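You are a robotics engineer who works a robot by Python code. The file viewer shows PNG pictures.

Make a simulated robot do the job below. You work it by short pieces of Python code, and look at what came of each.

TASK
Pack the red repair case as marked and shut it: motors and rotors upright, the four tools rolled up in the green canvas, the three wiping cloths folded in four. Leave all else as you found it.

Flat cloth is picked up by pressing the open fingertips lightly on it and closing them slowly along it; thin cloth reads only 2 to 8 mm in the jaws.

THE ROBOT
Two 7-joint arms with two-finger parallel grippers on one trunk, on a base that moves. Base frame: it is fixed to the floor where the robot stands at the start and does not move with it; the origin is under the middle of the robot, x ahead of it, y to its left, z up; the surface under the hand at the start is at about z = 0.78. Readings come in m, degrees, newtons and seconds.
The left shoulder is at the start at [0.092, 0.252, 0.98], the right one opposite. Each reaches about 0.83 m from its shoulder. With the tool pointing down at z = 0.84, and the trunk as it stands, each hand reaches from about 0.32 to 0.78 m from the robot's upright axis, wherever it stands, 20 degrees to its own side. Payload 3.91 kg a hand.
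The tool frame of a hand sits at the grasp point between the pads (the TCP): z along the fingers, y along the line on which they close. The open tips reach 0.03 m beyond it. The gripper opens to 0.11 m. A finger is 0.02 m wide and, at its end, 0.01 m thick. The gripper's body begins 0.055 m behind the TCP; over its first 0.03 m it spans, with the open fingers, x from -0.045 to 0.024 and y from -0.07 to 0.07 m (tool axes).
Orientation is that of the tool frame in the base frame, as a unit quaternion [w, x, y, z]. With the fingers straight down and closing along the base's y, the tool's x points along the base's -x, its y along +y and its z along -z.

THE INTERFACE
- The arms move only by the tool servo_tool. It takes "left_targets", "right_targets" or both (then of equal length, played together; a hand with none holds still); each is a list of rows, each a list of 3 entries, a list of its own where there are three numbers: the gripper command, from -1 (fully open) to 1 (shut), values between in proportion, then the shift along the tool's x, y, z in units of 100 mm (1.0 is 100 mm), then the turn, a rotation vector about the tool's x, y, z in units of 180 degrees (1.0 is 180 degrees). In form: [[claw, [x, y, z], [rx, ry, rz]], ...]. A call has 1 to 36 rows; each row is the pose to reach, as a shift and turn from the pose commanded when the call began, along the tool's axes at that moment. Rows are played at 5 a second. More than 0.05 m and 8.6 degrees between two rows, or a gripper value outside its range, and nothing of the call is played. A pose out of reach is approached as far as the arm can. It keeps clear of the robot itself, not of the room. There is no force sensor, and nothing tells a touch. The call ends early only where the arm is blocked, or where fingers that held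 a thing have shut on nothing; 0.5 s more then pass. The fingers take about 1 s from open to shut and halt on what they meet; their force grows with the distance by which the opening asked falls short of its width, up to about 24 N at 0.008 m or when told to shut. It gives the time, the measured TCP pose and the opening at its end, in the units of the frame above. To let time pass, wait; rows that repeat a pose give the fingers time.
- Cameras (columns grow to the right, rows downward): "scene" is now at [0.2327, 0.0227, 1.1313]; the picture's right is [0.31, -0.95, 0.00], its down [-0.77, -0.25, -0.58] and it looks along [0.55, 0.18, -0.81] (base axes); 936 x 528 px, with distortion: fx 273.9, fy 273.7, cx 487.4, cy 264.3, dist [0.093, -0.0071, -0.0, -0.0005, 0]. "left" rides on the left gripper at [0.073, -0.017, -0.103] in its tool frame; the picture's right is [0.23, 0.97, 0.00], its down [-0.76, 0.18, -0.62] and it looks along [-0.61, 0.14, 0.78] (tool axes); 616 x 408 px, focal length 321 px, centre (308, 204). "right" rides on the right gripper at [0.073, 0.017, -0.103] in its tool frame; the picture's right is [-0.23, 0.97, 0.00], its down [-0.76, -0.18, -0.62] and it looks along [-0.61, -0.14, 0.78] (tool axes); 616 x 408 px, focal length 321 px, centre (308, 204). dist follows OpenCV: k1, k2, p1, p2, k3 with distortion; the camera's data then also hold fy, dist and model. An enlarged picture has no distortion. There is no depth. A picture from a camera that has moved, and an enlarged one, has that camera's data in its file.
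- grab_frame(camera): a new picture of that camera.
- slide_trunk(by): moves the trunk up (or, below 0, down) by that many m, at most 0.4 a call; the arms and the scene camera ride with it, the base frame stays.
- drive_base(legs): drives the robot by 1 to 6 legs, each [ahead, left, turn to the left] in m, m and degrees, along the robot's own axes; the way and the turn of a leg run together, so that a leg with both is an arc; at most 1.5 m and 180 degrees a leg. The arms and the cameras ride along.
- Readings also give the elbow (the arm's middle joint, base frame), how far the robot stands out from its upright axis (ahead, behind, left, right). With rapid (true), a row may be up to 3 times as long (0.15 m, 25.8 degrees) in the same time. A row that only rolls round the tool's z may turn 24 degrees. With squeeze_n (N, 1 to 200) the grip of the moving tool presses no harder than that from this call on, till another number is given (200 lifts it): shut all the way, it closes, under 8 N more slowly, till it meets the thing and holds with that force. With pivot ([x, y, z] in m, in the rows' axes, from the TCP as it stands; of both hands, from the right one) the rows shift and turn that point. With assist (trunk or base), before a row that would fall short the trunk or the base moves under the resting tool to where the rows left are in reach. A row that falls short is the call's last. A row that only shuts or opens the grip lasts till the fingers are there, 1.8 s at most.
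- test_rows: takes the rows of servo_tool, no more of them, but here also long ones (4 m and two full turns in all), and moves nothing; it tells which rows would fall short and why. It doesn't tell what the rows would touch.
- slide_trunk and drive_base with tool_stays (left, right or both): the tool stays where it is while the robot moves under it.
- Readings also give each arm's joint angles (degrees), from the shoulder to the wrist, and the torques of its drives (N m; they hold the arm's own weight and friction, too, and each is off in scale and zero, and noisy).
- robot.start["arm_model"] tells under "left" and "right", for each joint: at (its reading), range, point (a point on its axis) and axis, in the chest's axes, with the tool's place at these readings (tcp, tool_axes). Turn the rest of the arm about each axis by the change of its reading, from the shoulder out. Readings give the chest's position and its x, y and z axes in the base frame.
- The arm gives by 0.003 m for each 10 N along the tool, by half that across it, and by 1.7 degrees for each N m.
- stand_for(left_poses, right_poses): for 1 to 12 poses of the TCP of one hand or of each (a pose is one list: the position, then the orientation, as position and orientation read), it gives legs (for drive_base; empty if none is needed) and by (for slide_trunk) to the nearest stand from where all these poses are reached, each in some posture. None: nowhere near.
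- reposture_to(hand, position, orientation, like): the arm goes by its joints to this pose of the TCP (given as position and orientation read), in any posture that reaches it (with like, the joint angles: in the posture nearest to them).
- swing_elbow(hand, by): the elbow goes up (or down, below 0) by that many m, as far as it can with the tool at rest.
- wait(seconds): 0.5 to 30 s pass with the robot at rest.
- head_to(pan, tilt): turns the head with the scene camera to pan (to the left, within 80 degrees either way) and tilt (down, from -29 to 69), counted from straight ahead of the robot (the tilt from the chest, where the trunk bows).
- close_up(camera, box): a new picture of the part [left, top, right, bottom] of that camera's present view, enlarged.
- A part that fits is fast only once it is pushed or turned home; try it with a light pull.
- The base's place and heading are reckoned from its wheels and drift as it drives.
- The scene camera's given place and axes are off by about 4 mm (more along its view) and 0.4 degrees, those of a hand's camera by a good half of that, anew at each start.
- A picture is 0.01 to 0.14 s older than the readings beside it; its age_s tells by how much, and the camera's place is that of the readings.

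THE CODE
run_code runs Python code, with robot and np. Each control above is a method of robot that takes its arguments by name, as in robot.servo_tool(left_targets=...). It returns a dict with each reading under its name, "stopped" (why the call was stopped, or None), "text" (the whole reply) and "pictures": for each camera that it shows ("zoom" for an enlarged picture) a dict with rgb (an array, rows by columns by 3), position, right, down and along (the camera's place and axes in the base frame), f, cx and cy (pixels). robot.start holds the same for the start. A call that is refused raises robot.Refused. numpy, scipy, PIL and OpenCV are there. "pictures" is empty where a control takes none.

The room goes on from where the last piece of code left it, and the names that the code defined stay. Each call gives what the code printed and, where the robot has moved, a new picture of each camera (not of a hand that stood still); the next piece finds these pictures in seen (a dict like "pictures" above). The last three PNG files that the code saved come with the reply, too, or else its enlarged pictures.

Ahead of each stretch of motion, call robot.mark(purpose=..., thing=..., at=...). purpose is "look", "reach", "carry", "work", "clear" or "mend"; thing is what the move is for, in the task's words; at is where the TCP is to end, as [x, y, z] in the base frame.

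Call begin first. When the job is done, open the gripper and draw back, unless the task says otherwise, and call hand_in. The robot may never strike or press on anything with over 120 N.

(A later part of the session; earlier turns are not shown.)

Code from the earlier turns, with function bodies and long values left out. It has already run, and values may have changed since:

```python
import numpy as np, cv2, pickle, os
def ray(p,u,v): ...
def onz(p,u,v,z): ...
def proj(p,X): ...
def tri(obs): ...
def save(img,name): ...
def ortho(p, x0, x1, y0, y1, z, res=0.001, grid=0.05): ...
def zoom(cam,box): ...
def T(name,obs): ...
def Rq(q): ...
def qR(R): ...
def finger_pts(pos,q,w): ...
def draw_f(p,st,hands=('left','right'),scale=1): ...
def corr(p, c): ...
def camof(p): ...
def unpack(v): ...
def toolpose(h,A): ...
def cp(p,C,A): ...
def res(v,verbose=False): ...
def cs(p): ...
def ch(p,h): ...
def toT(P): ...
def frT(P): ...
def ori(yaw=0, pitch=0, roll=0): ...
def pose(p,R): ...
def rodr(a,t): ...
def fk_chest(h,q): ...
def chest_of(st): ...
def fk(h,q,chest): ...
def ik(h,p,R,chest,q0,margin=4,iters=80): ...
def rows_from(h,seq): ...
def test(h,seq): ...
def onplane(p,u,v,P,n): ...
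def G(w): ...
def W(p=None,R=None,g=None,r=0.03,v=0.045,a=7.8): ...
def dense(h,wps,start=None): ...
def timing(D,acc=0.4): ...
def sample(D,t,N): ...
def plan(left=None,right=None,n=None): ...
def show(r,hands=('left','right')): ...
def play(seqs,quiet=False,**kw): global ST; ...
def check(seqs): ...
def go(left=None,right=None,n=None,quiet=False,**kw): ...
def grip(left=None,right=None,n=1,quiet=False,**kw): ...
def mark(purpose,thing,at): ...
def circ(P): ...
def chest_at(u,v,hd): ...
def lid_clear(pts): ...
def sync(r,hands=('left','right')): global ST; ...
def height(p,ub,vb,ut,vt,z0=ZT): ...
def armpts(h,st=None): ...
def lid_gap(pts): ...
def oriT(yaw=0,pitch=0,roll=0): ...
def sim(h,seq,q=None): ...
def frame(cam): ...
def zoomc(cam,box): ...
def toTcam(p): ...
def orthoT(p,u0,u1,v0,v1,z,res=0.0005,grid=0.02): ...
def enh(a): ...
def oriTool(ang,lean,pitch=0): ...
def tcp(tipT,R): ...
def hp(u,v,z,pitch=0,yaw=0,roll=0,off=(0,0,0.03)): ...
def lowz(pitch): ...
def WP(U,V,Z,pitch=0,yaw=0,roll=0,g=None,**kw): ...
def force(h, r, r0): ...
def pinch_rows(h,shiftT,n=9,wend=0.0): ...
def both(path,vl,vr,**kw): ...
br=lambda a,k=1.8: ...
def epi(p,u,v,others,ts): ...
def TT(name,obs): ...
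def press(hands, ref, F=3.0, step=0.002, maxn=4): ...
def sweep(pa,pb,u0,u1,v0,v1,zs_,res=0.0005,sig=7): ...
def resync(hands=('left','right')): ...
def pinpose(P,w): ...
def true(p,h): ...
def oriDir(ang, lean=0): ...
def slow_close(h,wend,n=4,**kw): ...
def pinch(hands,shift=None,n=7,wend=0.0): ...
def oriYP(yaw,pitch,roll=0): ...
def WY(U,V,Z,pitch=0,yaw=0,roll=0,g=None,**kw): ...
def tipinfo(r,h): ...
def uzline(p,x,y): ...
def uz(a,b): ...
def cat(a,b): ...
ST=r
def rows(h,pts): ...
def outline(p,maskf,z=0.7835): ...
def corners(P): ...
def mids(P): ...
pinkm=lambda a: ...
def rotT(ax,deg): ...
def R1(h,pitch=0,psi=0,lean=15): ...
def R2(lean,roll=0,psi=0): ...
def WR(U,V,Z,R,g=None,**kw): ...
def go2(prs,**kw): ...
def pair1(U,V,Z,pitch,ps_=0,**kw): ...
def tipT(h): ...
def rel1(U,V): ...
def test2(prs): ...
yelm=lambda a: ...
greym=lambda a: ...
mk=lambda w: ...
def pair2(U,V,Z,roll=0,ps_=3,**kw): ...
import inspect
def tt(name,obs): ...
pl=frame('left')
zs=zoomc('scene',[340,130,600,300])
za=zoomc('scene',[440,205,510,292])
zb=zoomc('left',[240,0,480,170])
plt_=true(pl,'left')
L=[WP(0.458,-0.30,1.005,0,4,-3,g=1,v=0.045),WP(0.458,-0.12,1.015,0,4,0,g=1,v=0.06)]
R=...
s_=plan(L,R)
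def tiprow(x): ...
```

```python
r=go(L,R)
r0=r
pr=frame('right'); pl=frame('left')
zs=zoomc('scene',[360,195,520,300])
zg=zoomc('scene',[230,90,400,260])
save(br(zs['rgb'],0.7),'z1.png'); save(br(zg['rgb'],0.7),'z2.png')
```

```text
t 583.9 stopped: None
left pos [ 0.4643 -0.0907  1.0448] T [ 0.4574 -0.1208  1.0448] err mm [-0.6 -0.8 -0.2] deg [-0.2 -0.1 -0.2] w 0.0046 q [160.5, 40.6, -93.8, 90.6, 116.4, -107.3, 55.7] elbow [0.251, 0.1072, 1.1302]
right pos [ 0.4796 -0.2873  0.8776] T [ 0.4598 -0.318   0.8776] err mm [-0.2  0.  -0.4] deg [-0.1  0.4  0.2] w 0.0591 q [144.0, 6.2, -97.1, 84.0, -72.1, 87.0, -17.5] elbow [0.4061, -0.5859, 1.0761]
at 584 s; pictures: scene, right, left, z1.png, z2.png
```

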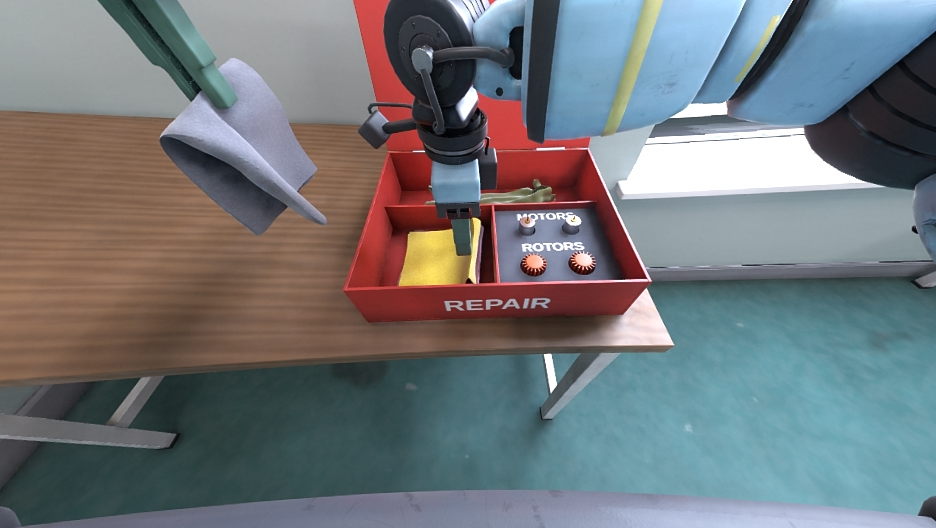

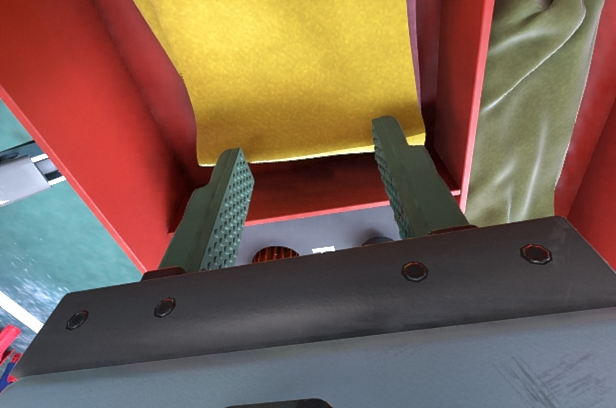

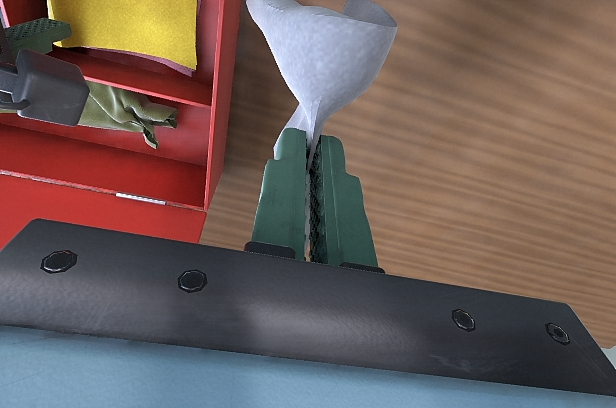

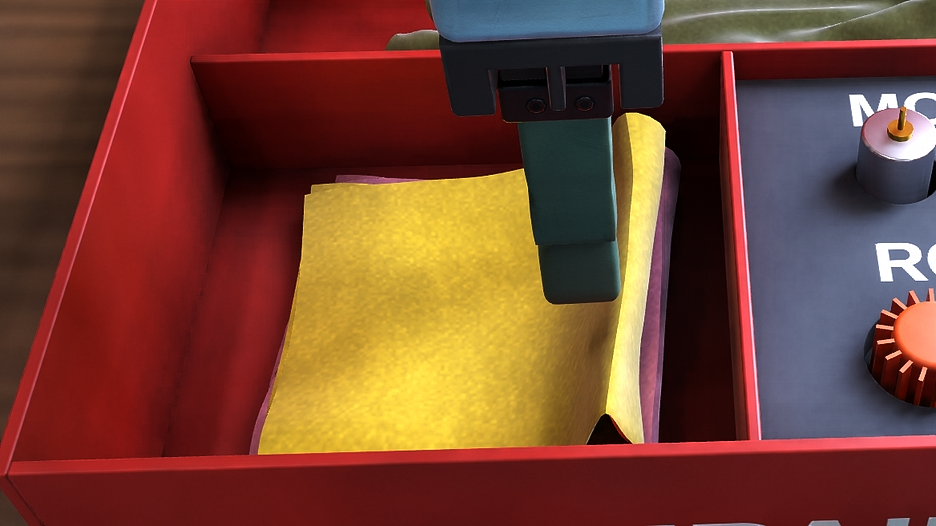

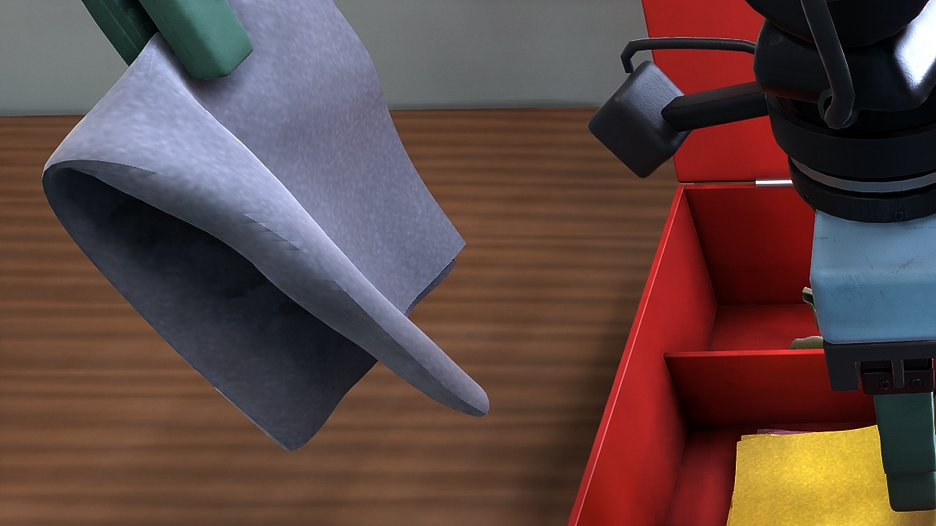

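```python
R=[WP(0.46,-0.322,0.827,0,-85,0,g=G(0.06),v=0.03,r=0.004),WP(0.46,-0.337,0.810,0,-85,0,g=G(0.06),v=0.015,r=0.004),WP(0.46,-0.340,0.801,0,-85,0,g=G(0.06),v=0.012,r=0.001)]
r=go(None,R)
print(force('right',r,r0))
zs=zoomc('scene',[360,195,520,300])
save(br(zs['rgb'],0.7),'z1.png')
```

```text
t 585.4 stopped: None
right pos [ 0.4813 -0.3097  0.8309] T [ 0.4601 -0.3404  0.8309] err mm [ 0.1 -0.4 -0.1] deg [0.1 0.2 0.2] w 0.0589 q [140.2, 10.2, -99.9, 89.4, -76.3, 82.8, -16.5] elbow [0.413, -0.609, 1.053]
[ 0.1  2.8 -1.7]
at 585 s; pictures: scene, right, z1.png
```

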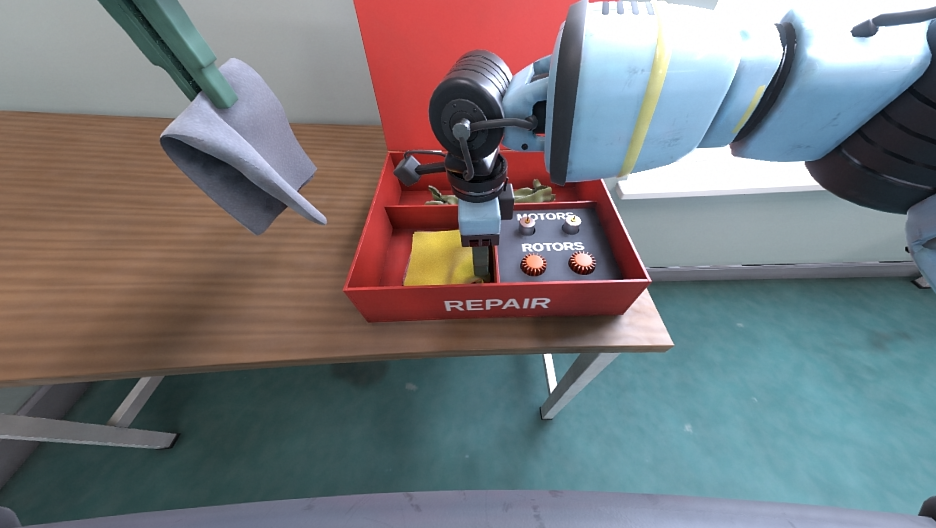

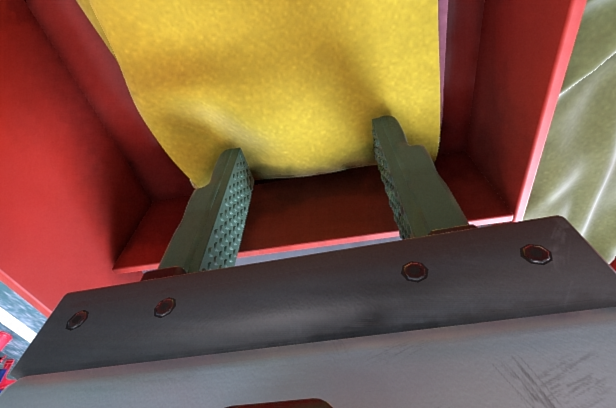

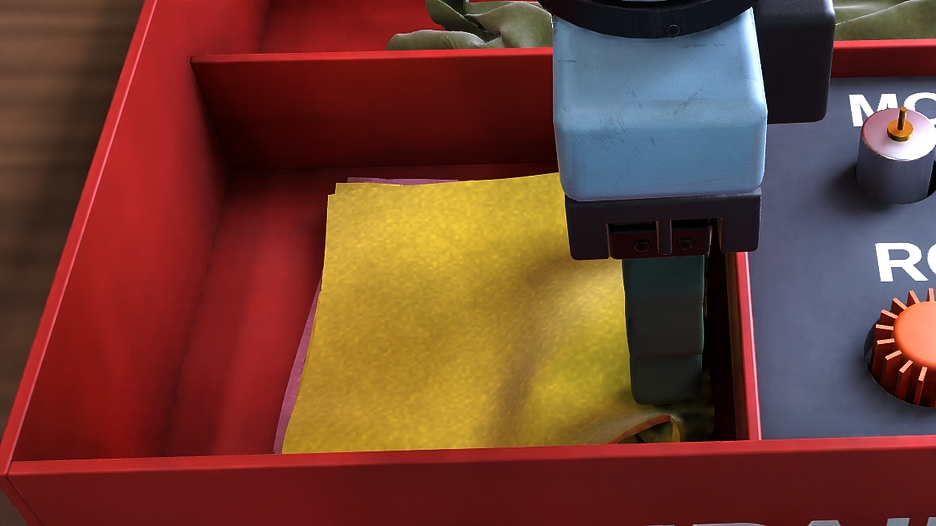

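```python
R=[WP(0.46,-0.340,0.7965,0,-85,0,g=G(0.06),v=0.008,r=0.001)]
r=go(None,R)
print(force('right',r,r0))
R=[WP(0.46,-0.341,0.87,0,-85,0,g=G(0.06),v=0.04),WP(0.46,-0.40,0.93,0,-75,0,g=G(0.05),v=0.06),WP(0.46,-0.58,0.98,0,-50,0,g=G(0.04),v=0.07)]
r=go(None,R)
zs=zoomc('scene',[360,195,520,300])
save(br(zs['rgb'],0.7),'z1.png')
```

```text
t 585.9 stopped: None
right pos [ 0.4814 -0.3095  0.8279] T [ 0.4602 -0.3402  0.8279] err mm [ 0.2 -0.2  1.4] deg [0.1 0.2 0.2] w 0.0587 q [139.9, 10.1, -100.1, 89.5, -76.6, 82.6, -16.4] elbow [0.4141, -0.6091, 1.0511]
[-2.   2.  -1.7]
t 588.5 stopped: None
right pos [ 0.4962 -0.5499  1.0095] T [ 0.4593 -0.5811  1.0095] err mm [-0.7 -1.1 -0.5] deg [ 0.2 -0.1  0.1] w 0.041 q [153.2, 43.7, -87.6, 97.4, -67.7, 107.2, -71.1] elbow [0.3377, -0.795, 1.0969]
at 588 s; pictures: scene, right, z1.png
```

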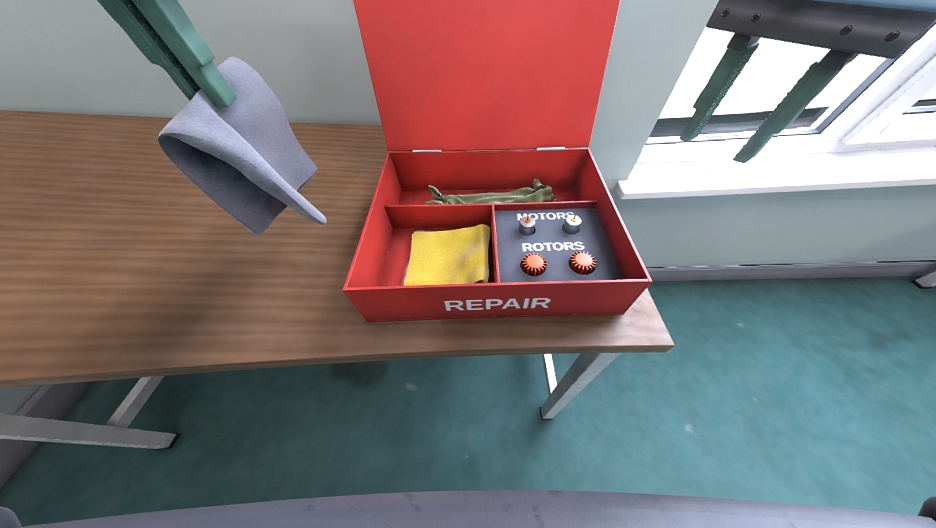

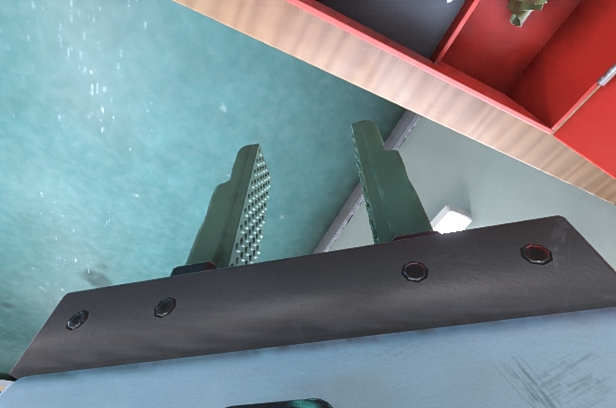

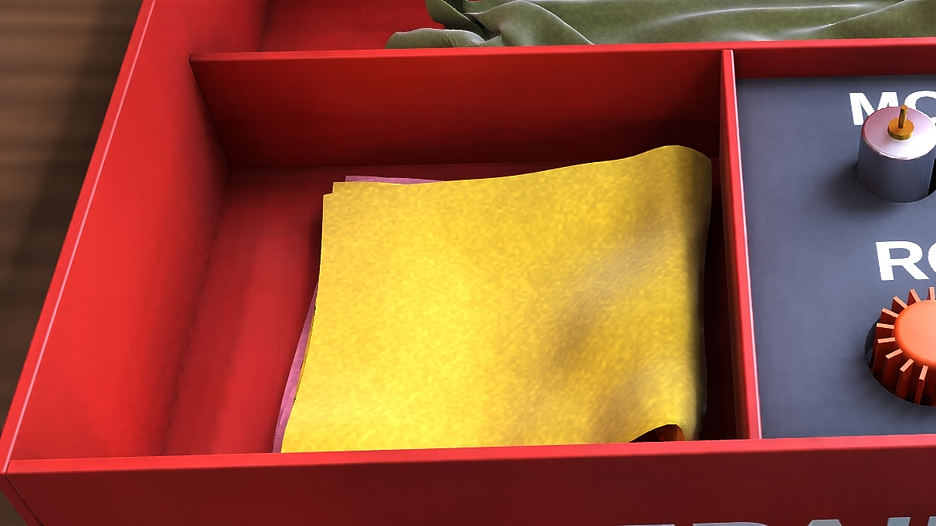

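```python
mark('mend','grey wiping cloth',[0.45,-0.221,0.83])
L=[WP(0.445,-0.27,1.008,0,4,-6,g=1,v=0.06),WP(0.437,-0.332,0.975,-3,4,-13,g=1,v=0.045),WP(0.437,-0.338,0.938,-5,4,-16,g=1,v=0.025)]
r=go(L)
pl=frame('left')
zs=zoomc('scene',[380,150,580,300])
save(br(zs['rgb'],0.7),'z1.png')
```

```text
t 590.5 stopped: None
left pos [ 0.4592 -0.3009  0.9663] T [ 0.4386 -0.3302  0.9663] err mm [-0.9 -0.5 -0.4] deg [-0.1 -0.1  0. ] w 0.0046 q [149.7, 22.9, -91.2, 93.6, 121.5, -82.6, 74.9] elbow [0.3251, 0.0208, 1.1039]
at 591 s; pictures: scene, left, z1.png
```

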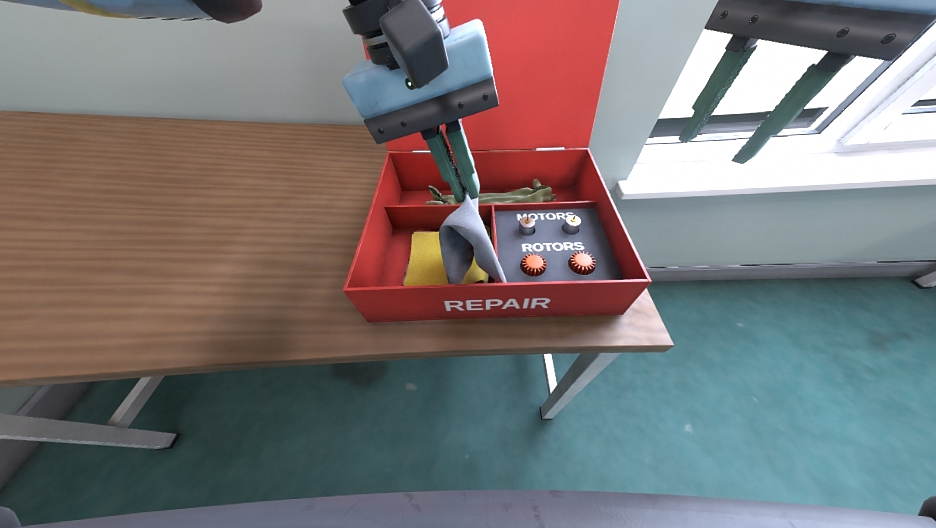

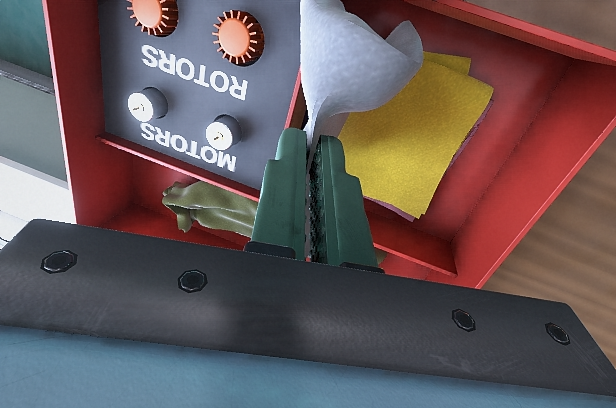

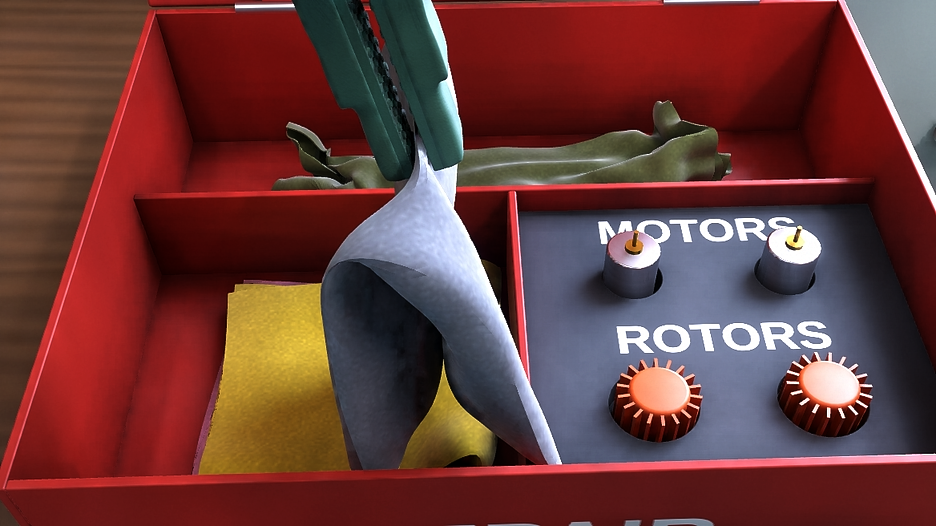

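```python
zb=zoomc('left',[280,0,480,135])
save(br(zb['rgb'],0.65),'z2.png')
plt_=true(pl,'left')
for z in (0.80,0.81,0.82,0.83):
    print(z,np.round(toT(onz(plt_,408,20,z)),4), np.round(toT(onz(zs,378,468,z)),4),np.round(toT(onz(zs,553,463,z)),4))
```

```text
0.8 [ 0.3737 -0.3138  0.8   ] [ 0.4071 -0.3089  0.8   ] [ 0.4109 -0.3819  0.8   ]
0.81 [ 0.3739 -0.3139  0.81  ] [ 0.4005 -0.3104  0.81  ] [ 0.4042 -0.3812  0.81  ]
0.82 [ 0.3741 -0.314   0.82  ] [ 0.3939 -0.312   0.82  ] [ 0.3975 -0.3806  0.82  ]
0.83 [ 0.3743 -0.3141  0.83  ] [ 0.3874 -0.3135  0.83  ] [ 0.3908 -0.38    0.83  ]
at 593 s; pictures: z2.png
```

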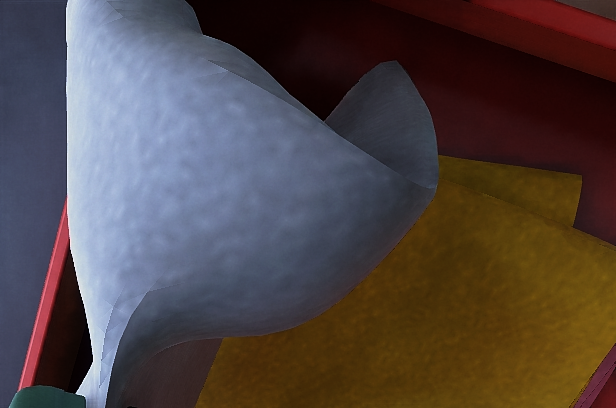

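```python
L=[WP(0.447,-0.357,0.932,-4,5,-16,g=1,v=0.022,r=0.004),WP(0.448,-0.345,0.918,-3,5,-18,g=1,v=0.02,r=0.008),WP(0.449,-0.312,0.905,-1,4,-22,g=1,v=0.025,r=0.01),WP(0.45,-0.272,0.882,0,4,-22,g=1,v=0.025,r=0.01),WP(0.45,-0.246,0.857,0,4,-12,g=1,v=0.025)]
r=go(L)
pl=frame('left')
zs=zoomc('scene',[360,180,530,300])
save(br(zs['rgb'],0.7),'z1.png')
```

```text
t 594.7 stopped: None
left pos [ 0.4648 -0.2107  0.8867] T [ 0.4501 -0.2406  0.8867] err mm [ 0.1 -0.8  0.4] deg [-0.1  0.1  0.1] w 0.0046 q [145.9, 36.2, -98.1, 105.5, 110.6, -78.2, 70.2] elbow [0.297, 0.0888, 1.0688]
at 595 s; pictures: scene, left, z1.png
```

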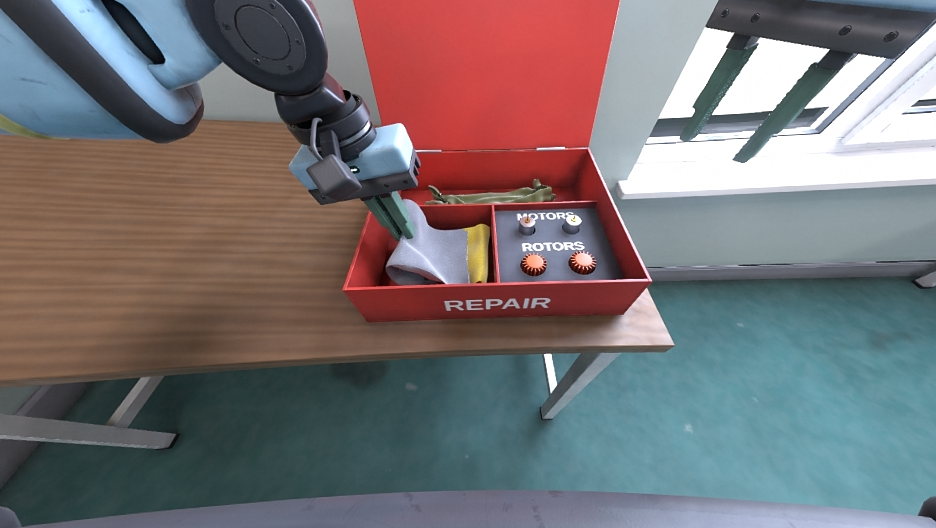

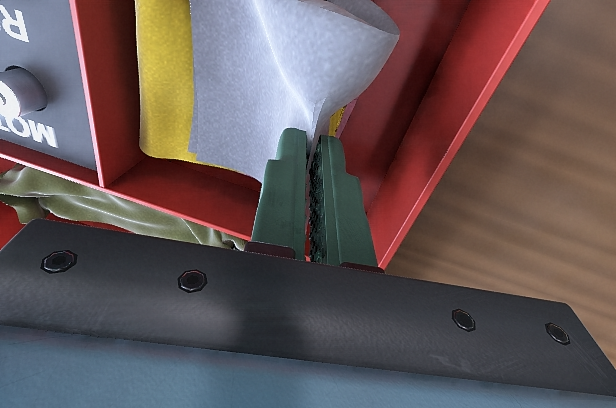

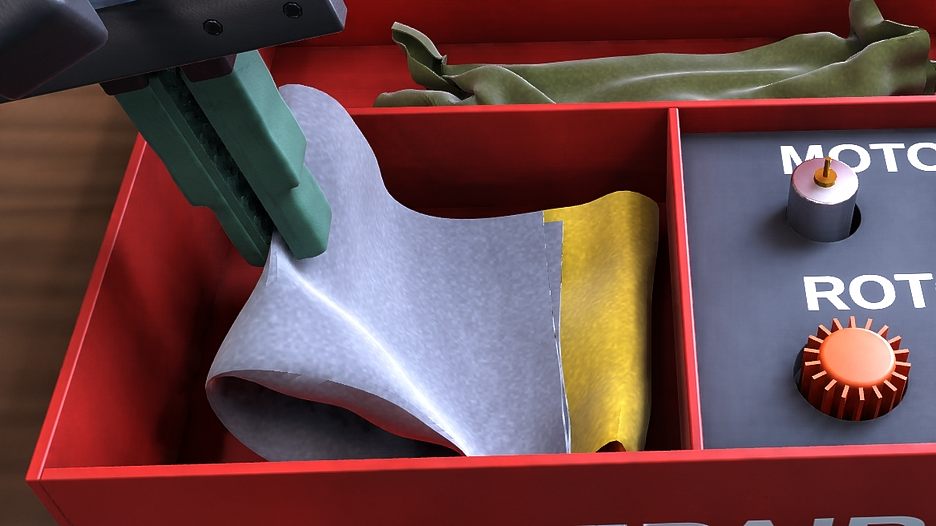

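```python
L=[WP(0.45,-0.230,0.835,0,4,-3,g=1,v=0.02,r=0.008),WP(0.45,-0.2225,0.805,0,4,4,g=1,v=0.018)]
r=go(L)
pl=frame('left')
zs=zoomc('scene',[360,195,520,300])
save(br(zs['rgb'],0.7),'z1.png')
```

```text
t 596.4 stopped: None
left pos [ 0.4635 -0.1959  0.8352] T [ 0.4497 -0.2257  0.8352] err mm [-0.2 -1.1  0.3] deg [ 0.1 -0.2  0.1] w 0.0046 q [145.2, 29.9, -105.0, 105.3, 102.4, -84.4, 75.1] elbow [0.3182, 0.059, 1.068]
at 596 s; pictures: scene, left, z1.png
```

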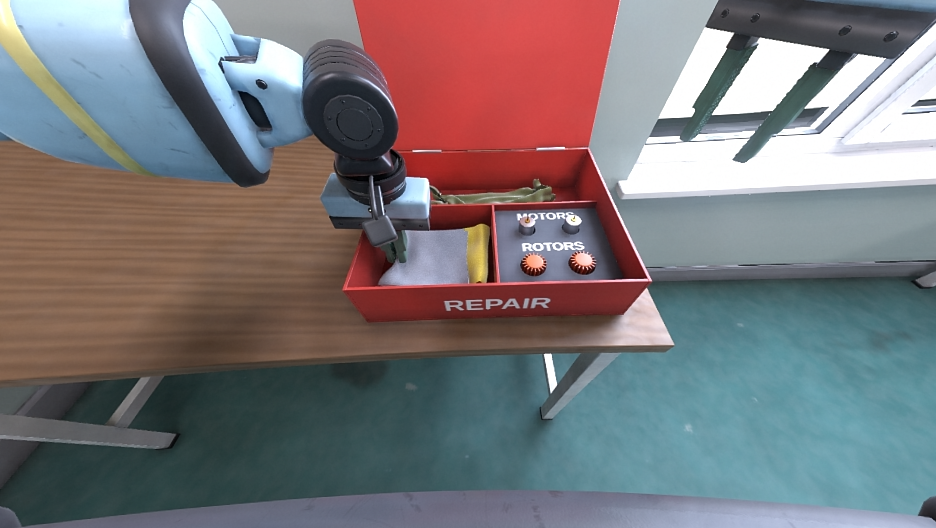

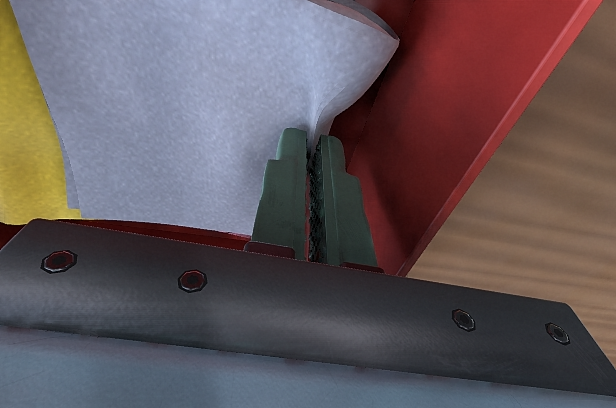

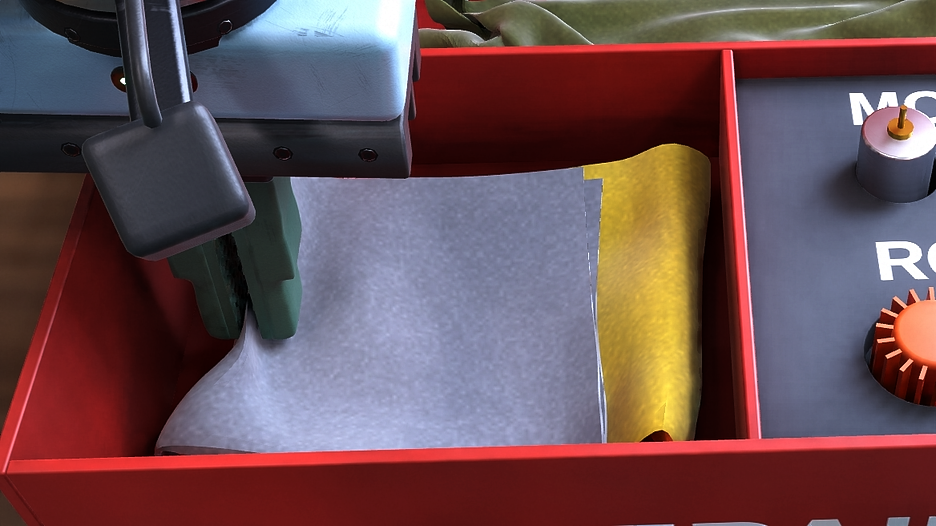

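```python
mark('clear','grey wiping cloth',[0.45,-0.22,0.94])
r=grip(left=G(0.015),squeeze_n=200)
L=[WP(0.45,-0.2235,0.83,0,4,4,g=G(0.015),v=0.025),WP(0.45,-0.226,0.91,0,4,3,g=G(0.015),v=0.05)]
r=go(L)
pl=frame('left')
zs=zoomc('scene',[360,195,520,300])
save(br(zs['rgb'],0.7),'z1.png')
```

```text
t 597.0 stopped: None
left pos [ 0.4636 -0.1957  0.8352] T [ 0.4498 -0.2255  0.8352] err mm [-0.1 -0.9  0.3] deg [ 0.1 -0.2  0.1] w 0.0144 q [145.2, 29.9, -105.0, 105.3, 102.4, -84.4, 75.1] elbow [0.3182, 0.059, 1.068]
t 598.6 stopped: None
left pos [ 0.4635 -0.1985  0.9405] T [ 0.4496 -0.2283  0.9405] err mm [-0.4 -0.8  0.5] deg [-0.1 -0.1  0.1] w 0.0144 q [153.8, 29.3, -99.2, 99.6, 112.6, -93.1, 71.1] elbow [0.3019, 0.054, 1.115]
at 599 s; pictures: scene, left, z1.png
```

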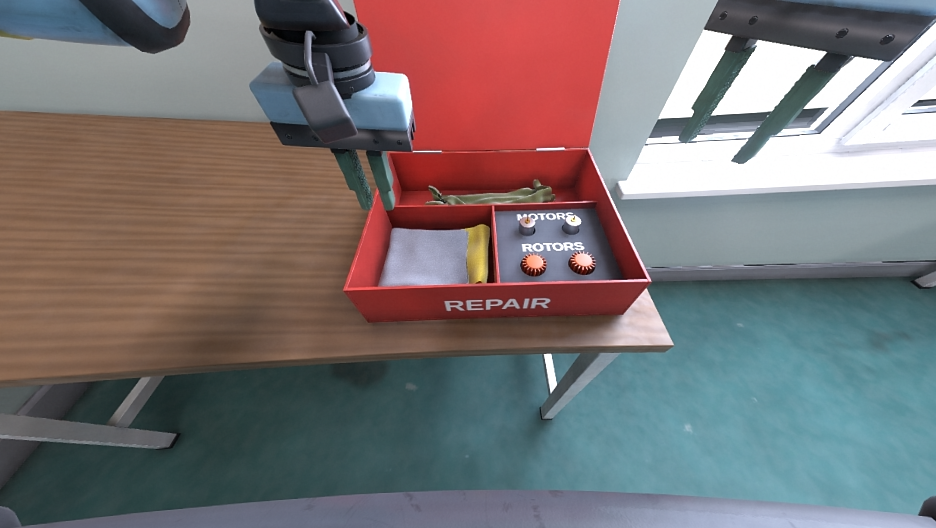

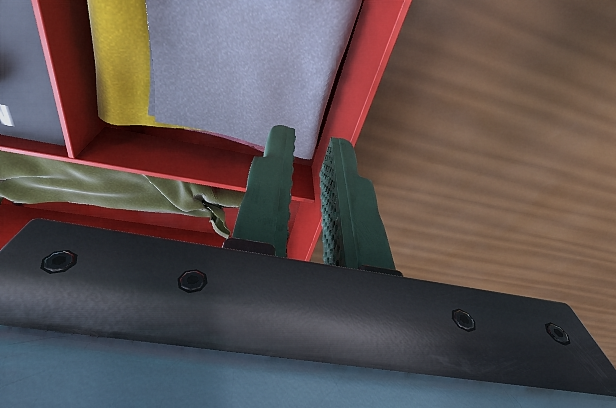

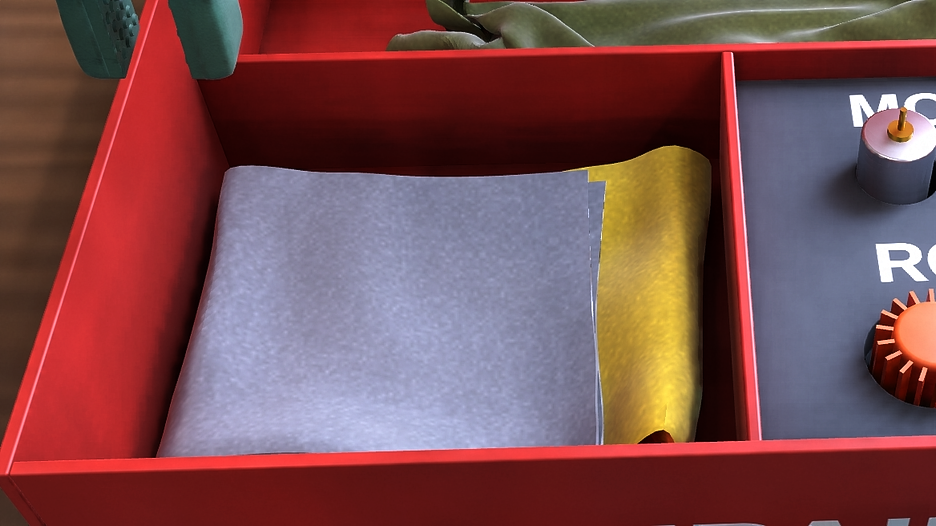

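```python
za=zoomc('scene',[385,145,600,230])
zb=zoomc('scene',[490,195,630,290])
zc=zoomc('left',[0,120,260,290])
save(br(za['rgb'],0.7),'z1.png'); save(br(zb['rgb'],0.7),'z2.png'); save(br(zc['rgb'],0.7),'z3.png')
```

```text
at 599 s; pictures: z1.png, z2.png, z3.png
```

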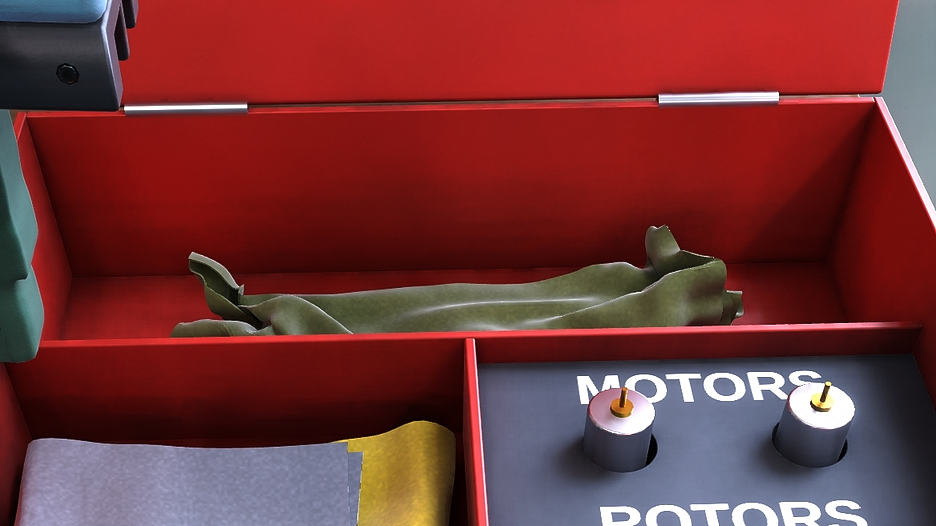

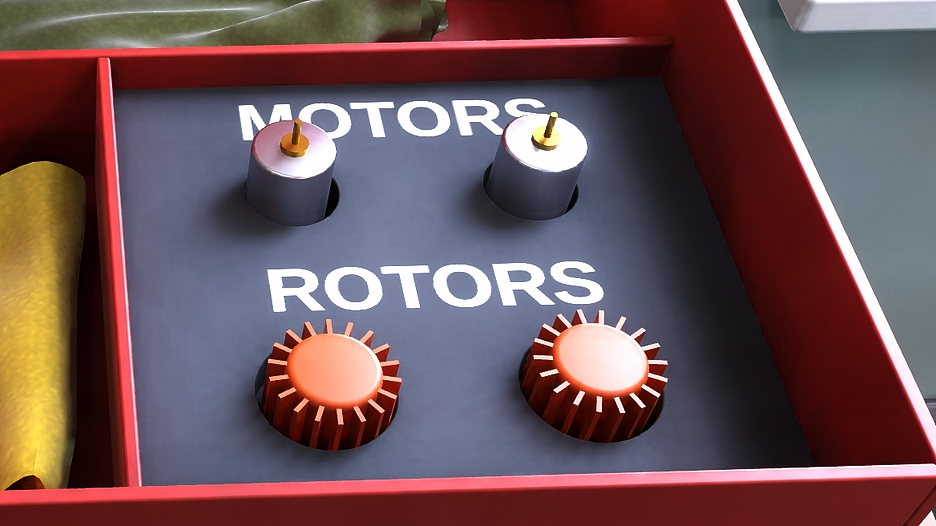

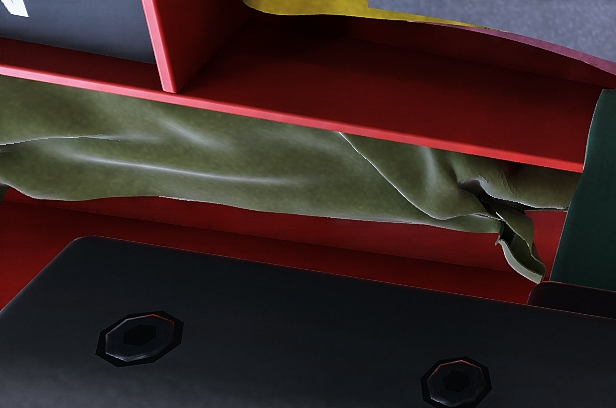

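```python
mark('look','lid of the red repair case',[0.45,-0.226,0.94])
r=robot.head_to(pan=0,tilt=28)
sync(r)
ps=frame('scene')
save(ps['rgb'],'s.png')
```

```text
at 600 s; pictures: scene, s.png
```

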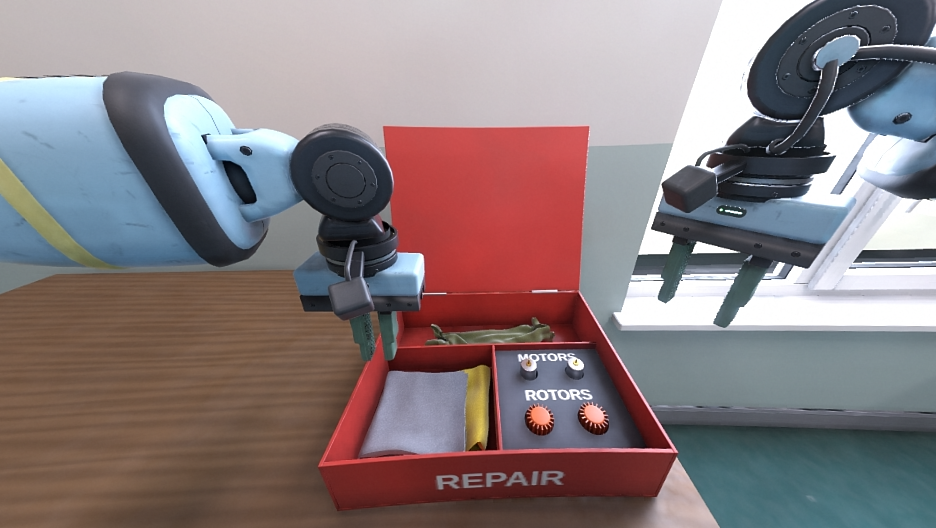

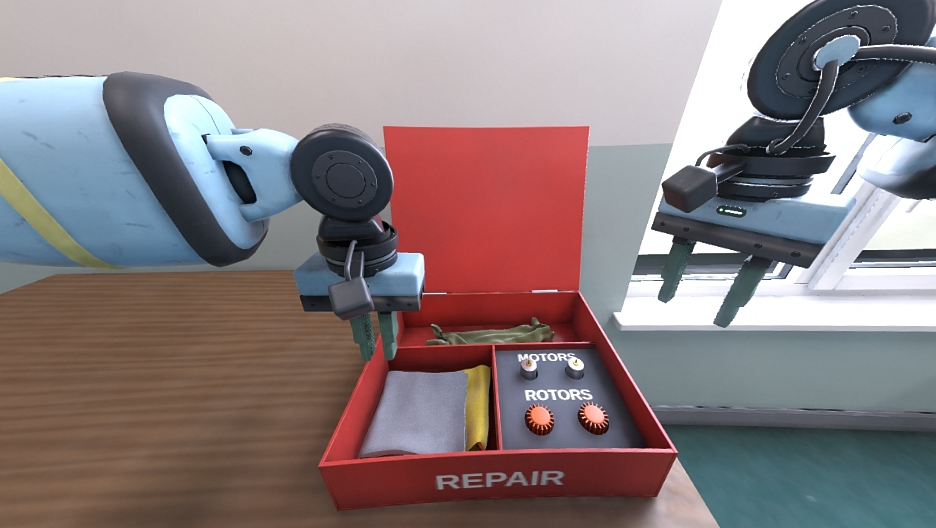

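```python
za=zoomc('scene',[370,110,600,160])
zb=zoomc('scene',[520,260,620,316])
zc=zoomc('scene',[540,105,640,161])
save(za['rgb'],'z1.png'); save(zb['rgb'],'z2.png'); save(zc['rgb'],'z3.png')
for nm_,x,y in [('FL',318,464),('FR',678,451),('BR',579,291),('hingeL',438,293),('hingeR',544,291)]:
    print(nm_,np.round(toT(onz(ps,x,y,0.8695)),4))
print(toT(ps['position']))
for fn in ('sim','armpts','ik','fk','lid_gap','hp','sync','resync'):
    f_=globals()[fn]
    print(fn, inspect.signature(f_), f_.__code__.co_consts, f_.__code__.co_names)
print(ST.keys() if hasattr(ST,'keys') else type(ST))
```

```text
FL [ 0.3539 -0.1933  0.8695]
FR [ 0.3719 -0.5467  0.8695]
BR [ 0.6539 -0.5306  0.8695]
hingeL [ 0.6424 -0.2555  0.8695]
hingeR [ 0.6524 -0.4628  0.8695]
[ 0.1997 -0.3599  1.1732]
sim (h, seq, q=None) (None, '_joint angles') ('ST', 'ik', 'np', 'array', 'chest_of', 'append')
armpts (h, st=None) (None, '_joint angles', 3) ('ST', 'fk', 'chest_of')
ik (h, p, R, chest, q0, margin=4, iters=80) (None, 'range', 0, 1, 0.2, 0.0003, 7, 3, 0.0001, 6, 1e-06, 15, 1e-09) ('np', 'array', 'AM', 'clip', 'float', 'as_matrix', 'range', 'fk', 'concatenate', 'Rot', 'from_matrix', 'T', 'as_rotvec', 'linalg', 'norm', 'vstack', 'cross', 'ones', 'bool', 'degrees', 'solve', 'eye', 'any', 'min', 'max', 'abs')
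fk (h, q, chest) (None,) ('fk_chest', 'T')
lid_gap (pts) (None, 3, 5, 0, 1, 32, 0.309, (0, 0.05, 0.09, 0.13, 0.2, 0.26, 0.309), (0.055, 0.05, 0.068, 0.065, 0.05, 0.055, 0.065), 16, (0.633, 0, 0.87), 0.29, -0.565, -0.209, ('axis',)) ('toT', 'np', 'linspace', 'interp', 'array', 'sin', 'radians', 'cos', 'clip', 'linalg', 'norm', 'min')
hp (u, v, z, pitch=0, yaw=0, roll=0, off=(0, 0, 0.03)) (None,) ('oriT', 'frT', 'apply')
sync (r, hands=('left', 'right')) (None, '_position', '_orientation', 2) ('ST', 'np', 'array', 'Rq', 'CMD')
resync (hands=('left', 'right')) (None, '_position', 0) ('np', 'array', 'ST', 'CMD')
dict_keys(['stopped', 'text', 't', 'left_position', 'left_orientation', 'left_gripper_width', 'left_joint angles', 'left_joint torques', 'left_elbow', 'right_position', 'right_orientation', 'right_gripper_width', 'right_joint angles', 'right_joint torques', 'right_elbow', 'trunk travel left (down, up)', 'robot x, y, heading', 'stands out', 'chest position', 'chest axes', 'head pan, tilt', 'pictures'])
at 600 s; pictures: z1.png, z2.png, z3.png
```

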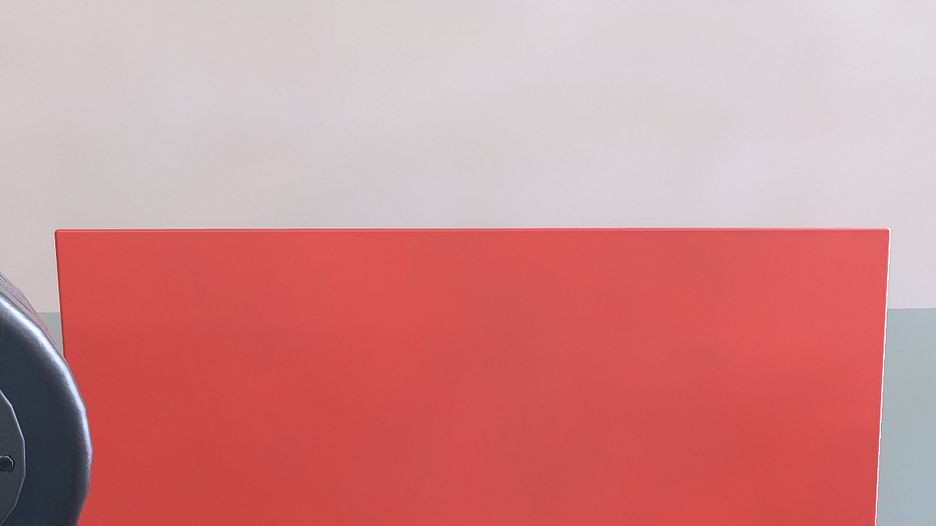

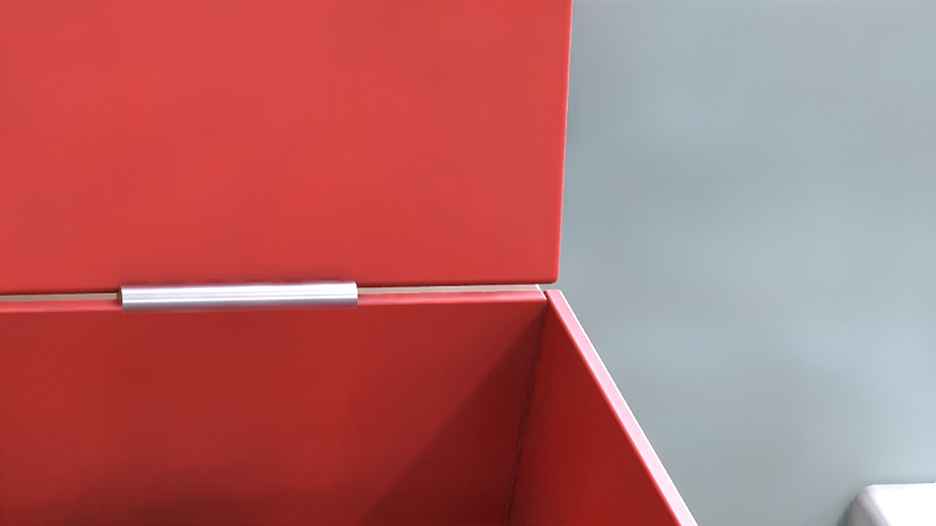

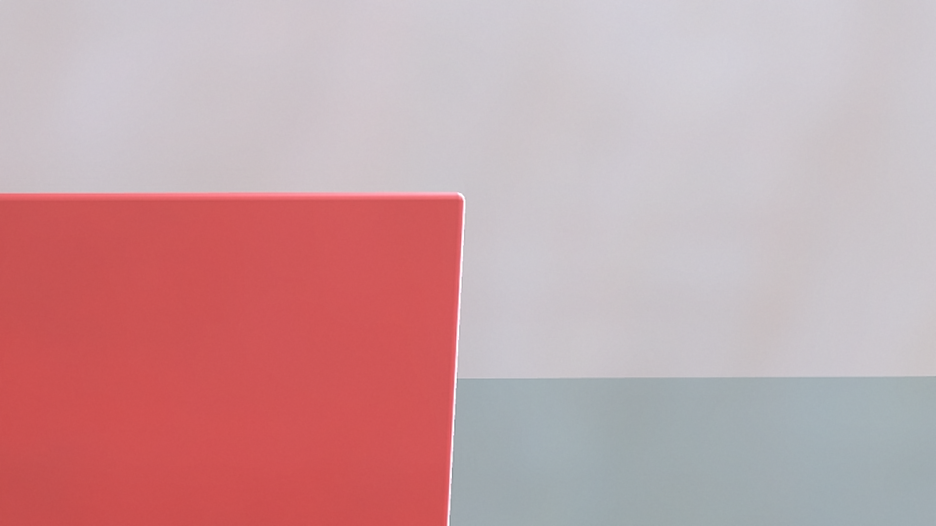

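```python
CA=np.radians(2.85)
eu=np.array([np.cos(CA),np.sin(CA),0]); ev=np.array([-np.sin(CA),np.cos(CA),0]); ez=np.array([0,0,1.])
cam=toT(zb['position'])
def ray(p,x,y):
    d=np.array(p['along'])+np.array(p['right'])*(x-p['cx'])/p['f']+np.array(p['down'])*(y-p['cy'])/p['f']
    return toT(np.array(p['position'])+d)-toT(p['position'])
BRc=toT(onz(zb,560,290,0.8695)); print('BR rim outer',BRc)
Hn=toT(onz(zb,240,295,0.8705)); print('hinge centre',Hn, 'rel',(Hn-BRc)@eu)
def onplane(p,x,y,n,p0):
    d=ray(p,x,y); t=((p0-cam)@n)/(d@n); return cam+t*d
LB=onplane(zb,558,281,eu,BRc+0.002*eu); print('lid bottom right',LB,(LB-BRc)@ev)
dl=ray(za,56,231); dr=ray(zc,464,196)
for w in (0.354,0.358,0.362):
    # equal distance along eu, separation w
    a=1/(dl@eu); b=1/(dr@eu); s=w/((dl*a-dr*b)@ev)
    TL=cam+dl*a*s; TR=cam+dr*b*s
    rel=TR-BRc
    print(w,np.round(TL,4),np.round(TR,4),'rel',np.round([rel@eu,rel@ev,rel[2]],4),'len',np.hypot(rel@eu,rel[2]).round(4),'lean',np.degrees(np.arctan2(rel@eu,rel[2])).round(1))
FRc=toT(onz(ps,678,451,0.8695)); print('depth',(BRc-FRc)@eu,(BRc-FRc)@ev)
print(ST['robot x, y, heading'],ST['stands out'],ST['chest position'],ST['trunk travel left (down, up)'])
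```

```text
Traceback (most recent call last):
  File "code249", line 7, in <module>
    BRc=toT(onz(zb,560,290,0.8695)); print('BR rim outer',BRc)
            ~~~^^^^^^^^^^^^^^^^^^^
  File "code2", line 15, in onz
    o,d=ray(p,u,v); return o+d*(z-o[2])/d[2]
    ^^^
ValueError: too many values to unpack (expected 2)
at 600 s; pictures: none, as the robot has not moved
```

```python
import cv2
print({k:(v if k!='rgb' else None) for k,v in ps.items()})
def ray(p,u,v):
    if p.get('dist') is not None and np.any(np.array(p['dist'])!=0):
        K=np.array([[p['f'],0,p['cx']],[0,p.get('fy',p['f']),p['cy']],[0,0,1.]])
        xy=cv2.undistortPointsIter(np.array([[[u,v]]],float),K,np.array(p['dist'],float),None,None,(cv2.TERM_CRITERIA_COUNT|cv2.TERM_CRITERIA_EPS,60,1e-9))[0,0]
    else:
        xy=((u-p['cx'])/p['f'],(v-p['cy'])/p.get('fy',p['f']))
    d=np.array(p['along'])+np.array(p['right'])*xy[0]+np.array(p['down'])*xy[1]
    return np.array(p['position'],float),d/np.linalg.norm(d)
print('check FR',np.round(toT(onz(ps,678,451,0.8695)),4))
def rayT(p,x,y):
    o,d=ray(p,x,y); return toT(o+d)-toT(o)
BRc=toT(onz(zb,560,290,0.8695)); print('BR rim outer',BRc)
Hn=toT(onz(zb,240,295,0.8705)); print('hinge centre',Hn, 'rel',(Hn-BRc)@eu)
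def onplane(p,x,y,n,p0):
    d=rayT(p,x,y); c_=toT(p['position']); t=((p0-c_)@n)/(d@n); return c_+t*d
LB=onplane(zb,558,281,eu,BRc+0.002*eu); print('lid bottom right',LB,(LB-BRc)@ev)
dl=rayT(za,56,231); dr=rayT(zc,464,196)
for w in (0.354,0.358,0.362):
    a=1/(dl@eu); b=1/(dr@eu); s=w/((dl*a-dr*b)@ev)
    TL=cam+dl*a*s; TR=cam+dr*b*s
    rel=TR-BRc
    print(w,np.round(TL,4),np.round(TR,4),'rel',np.round([rel@eu,rel@ev,rel[2]],4),'len',np.hypot(rel@eu,rel[2]).round(4),'lean',np.degrees(np.arctan2(rel@eu,rel[2])).round(1))
FRc=toT(onz(ps,678,451,0.8695)); print('depth',(BRc-FRc)@eu,(BRc-FRc)@ev)
print(ST['robot x, y, heading'],ST['stands out'],ST['chest position'],ST['trunk travel left (down, up)'])
```

```text
{'position': array([ 0.2228, -0.3461,  1.1732]), 'right': array([ 0.0825, -0.9966, -0.002 ]), 'down': array([-0.4742, -0.0375, -0.8796]), 'along': array([ 0.8765,  0.0735, -0.4757]), 'f': 273.9, 'cx': 487.4, 'cy': 264.3, 'fy': 273.7, 'dist': array([ 0.093 , -0.0071, -0.    , -0.0005,  0.    ]), 'model': 'radial', 'age_s': 0.044, 'rgb': None}
check FR [ 0.3719 -0.5467  0.8695]
BR rim outer [ 0.6538 -0.5312  0.8695]
hinge centre [ 0.6494 -0.4635  0.8705] rel -0.00094448182086409
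lid bottom right [ 0.6558 -0.5312  0.8704] -8.54867774802981e-05
0.354 [ 0.7314 -0.1738  1.151 ] [ 0.749  -0.5273  1.1507] rel [ 0.0953 -0.0009  0.2812] len 0.2969 lean 18.7
0.358 [ 0.7374 -0.1717  1.1507] [ 0.7552 -0.5292  1.1504] rel [ 0.1014 -0.0031  0.2809] len 0.2987 lean 19.8
0.362 [ 0.7434 -0.1696  1.1505] [ 0.7614 -0.5311  1.1502] rel [ 0.1075 -0.0053  0.2807] len 0.3005 lean 21.0
depth 0.28225858320449776 0.0014423108434242237
[-0.0278, -0.365, 5.2] [0.57, 0.32, 0.46, 0.53] [0.0483, -0.3593, 0.9928] [-0.239, 0.275]
at 600 s; pictures: none, as the robot has not moved
```

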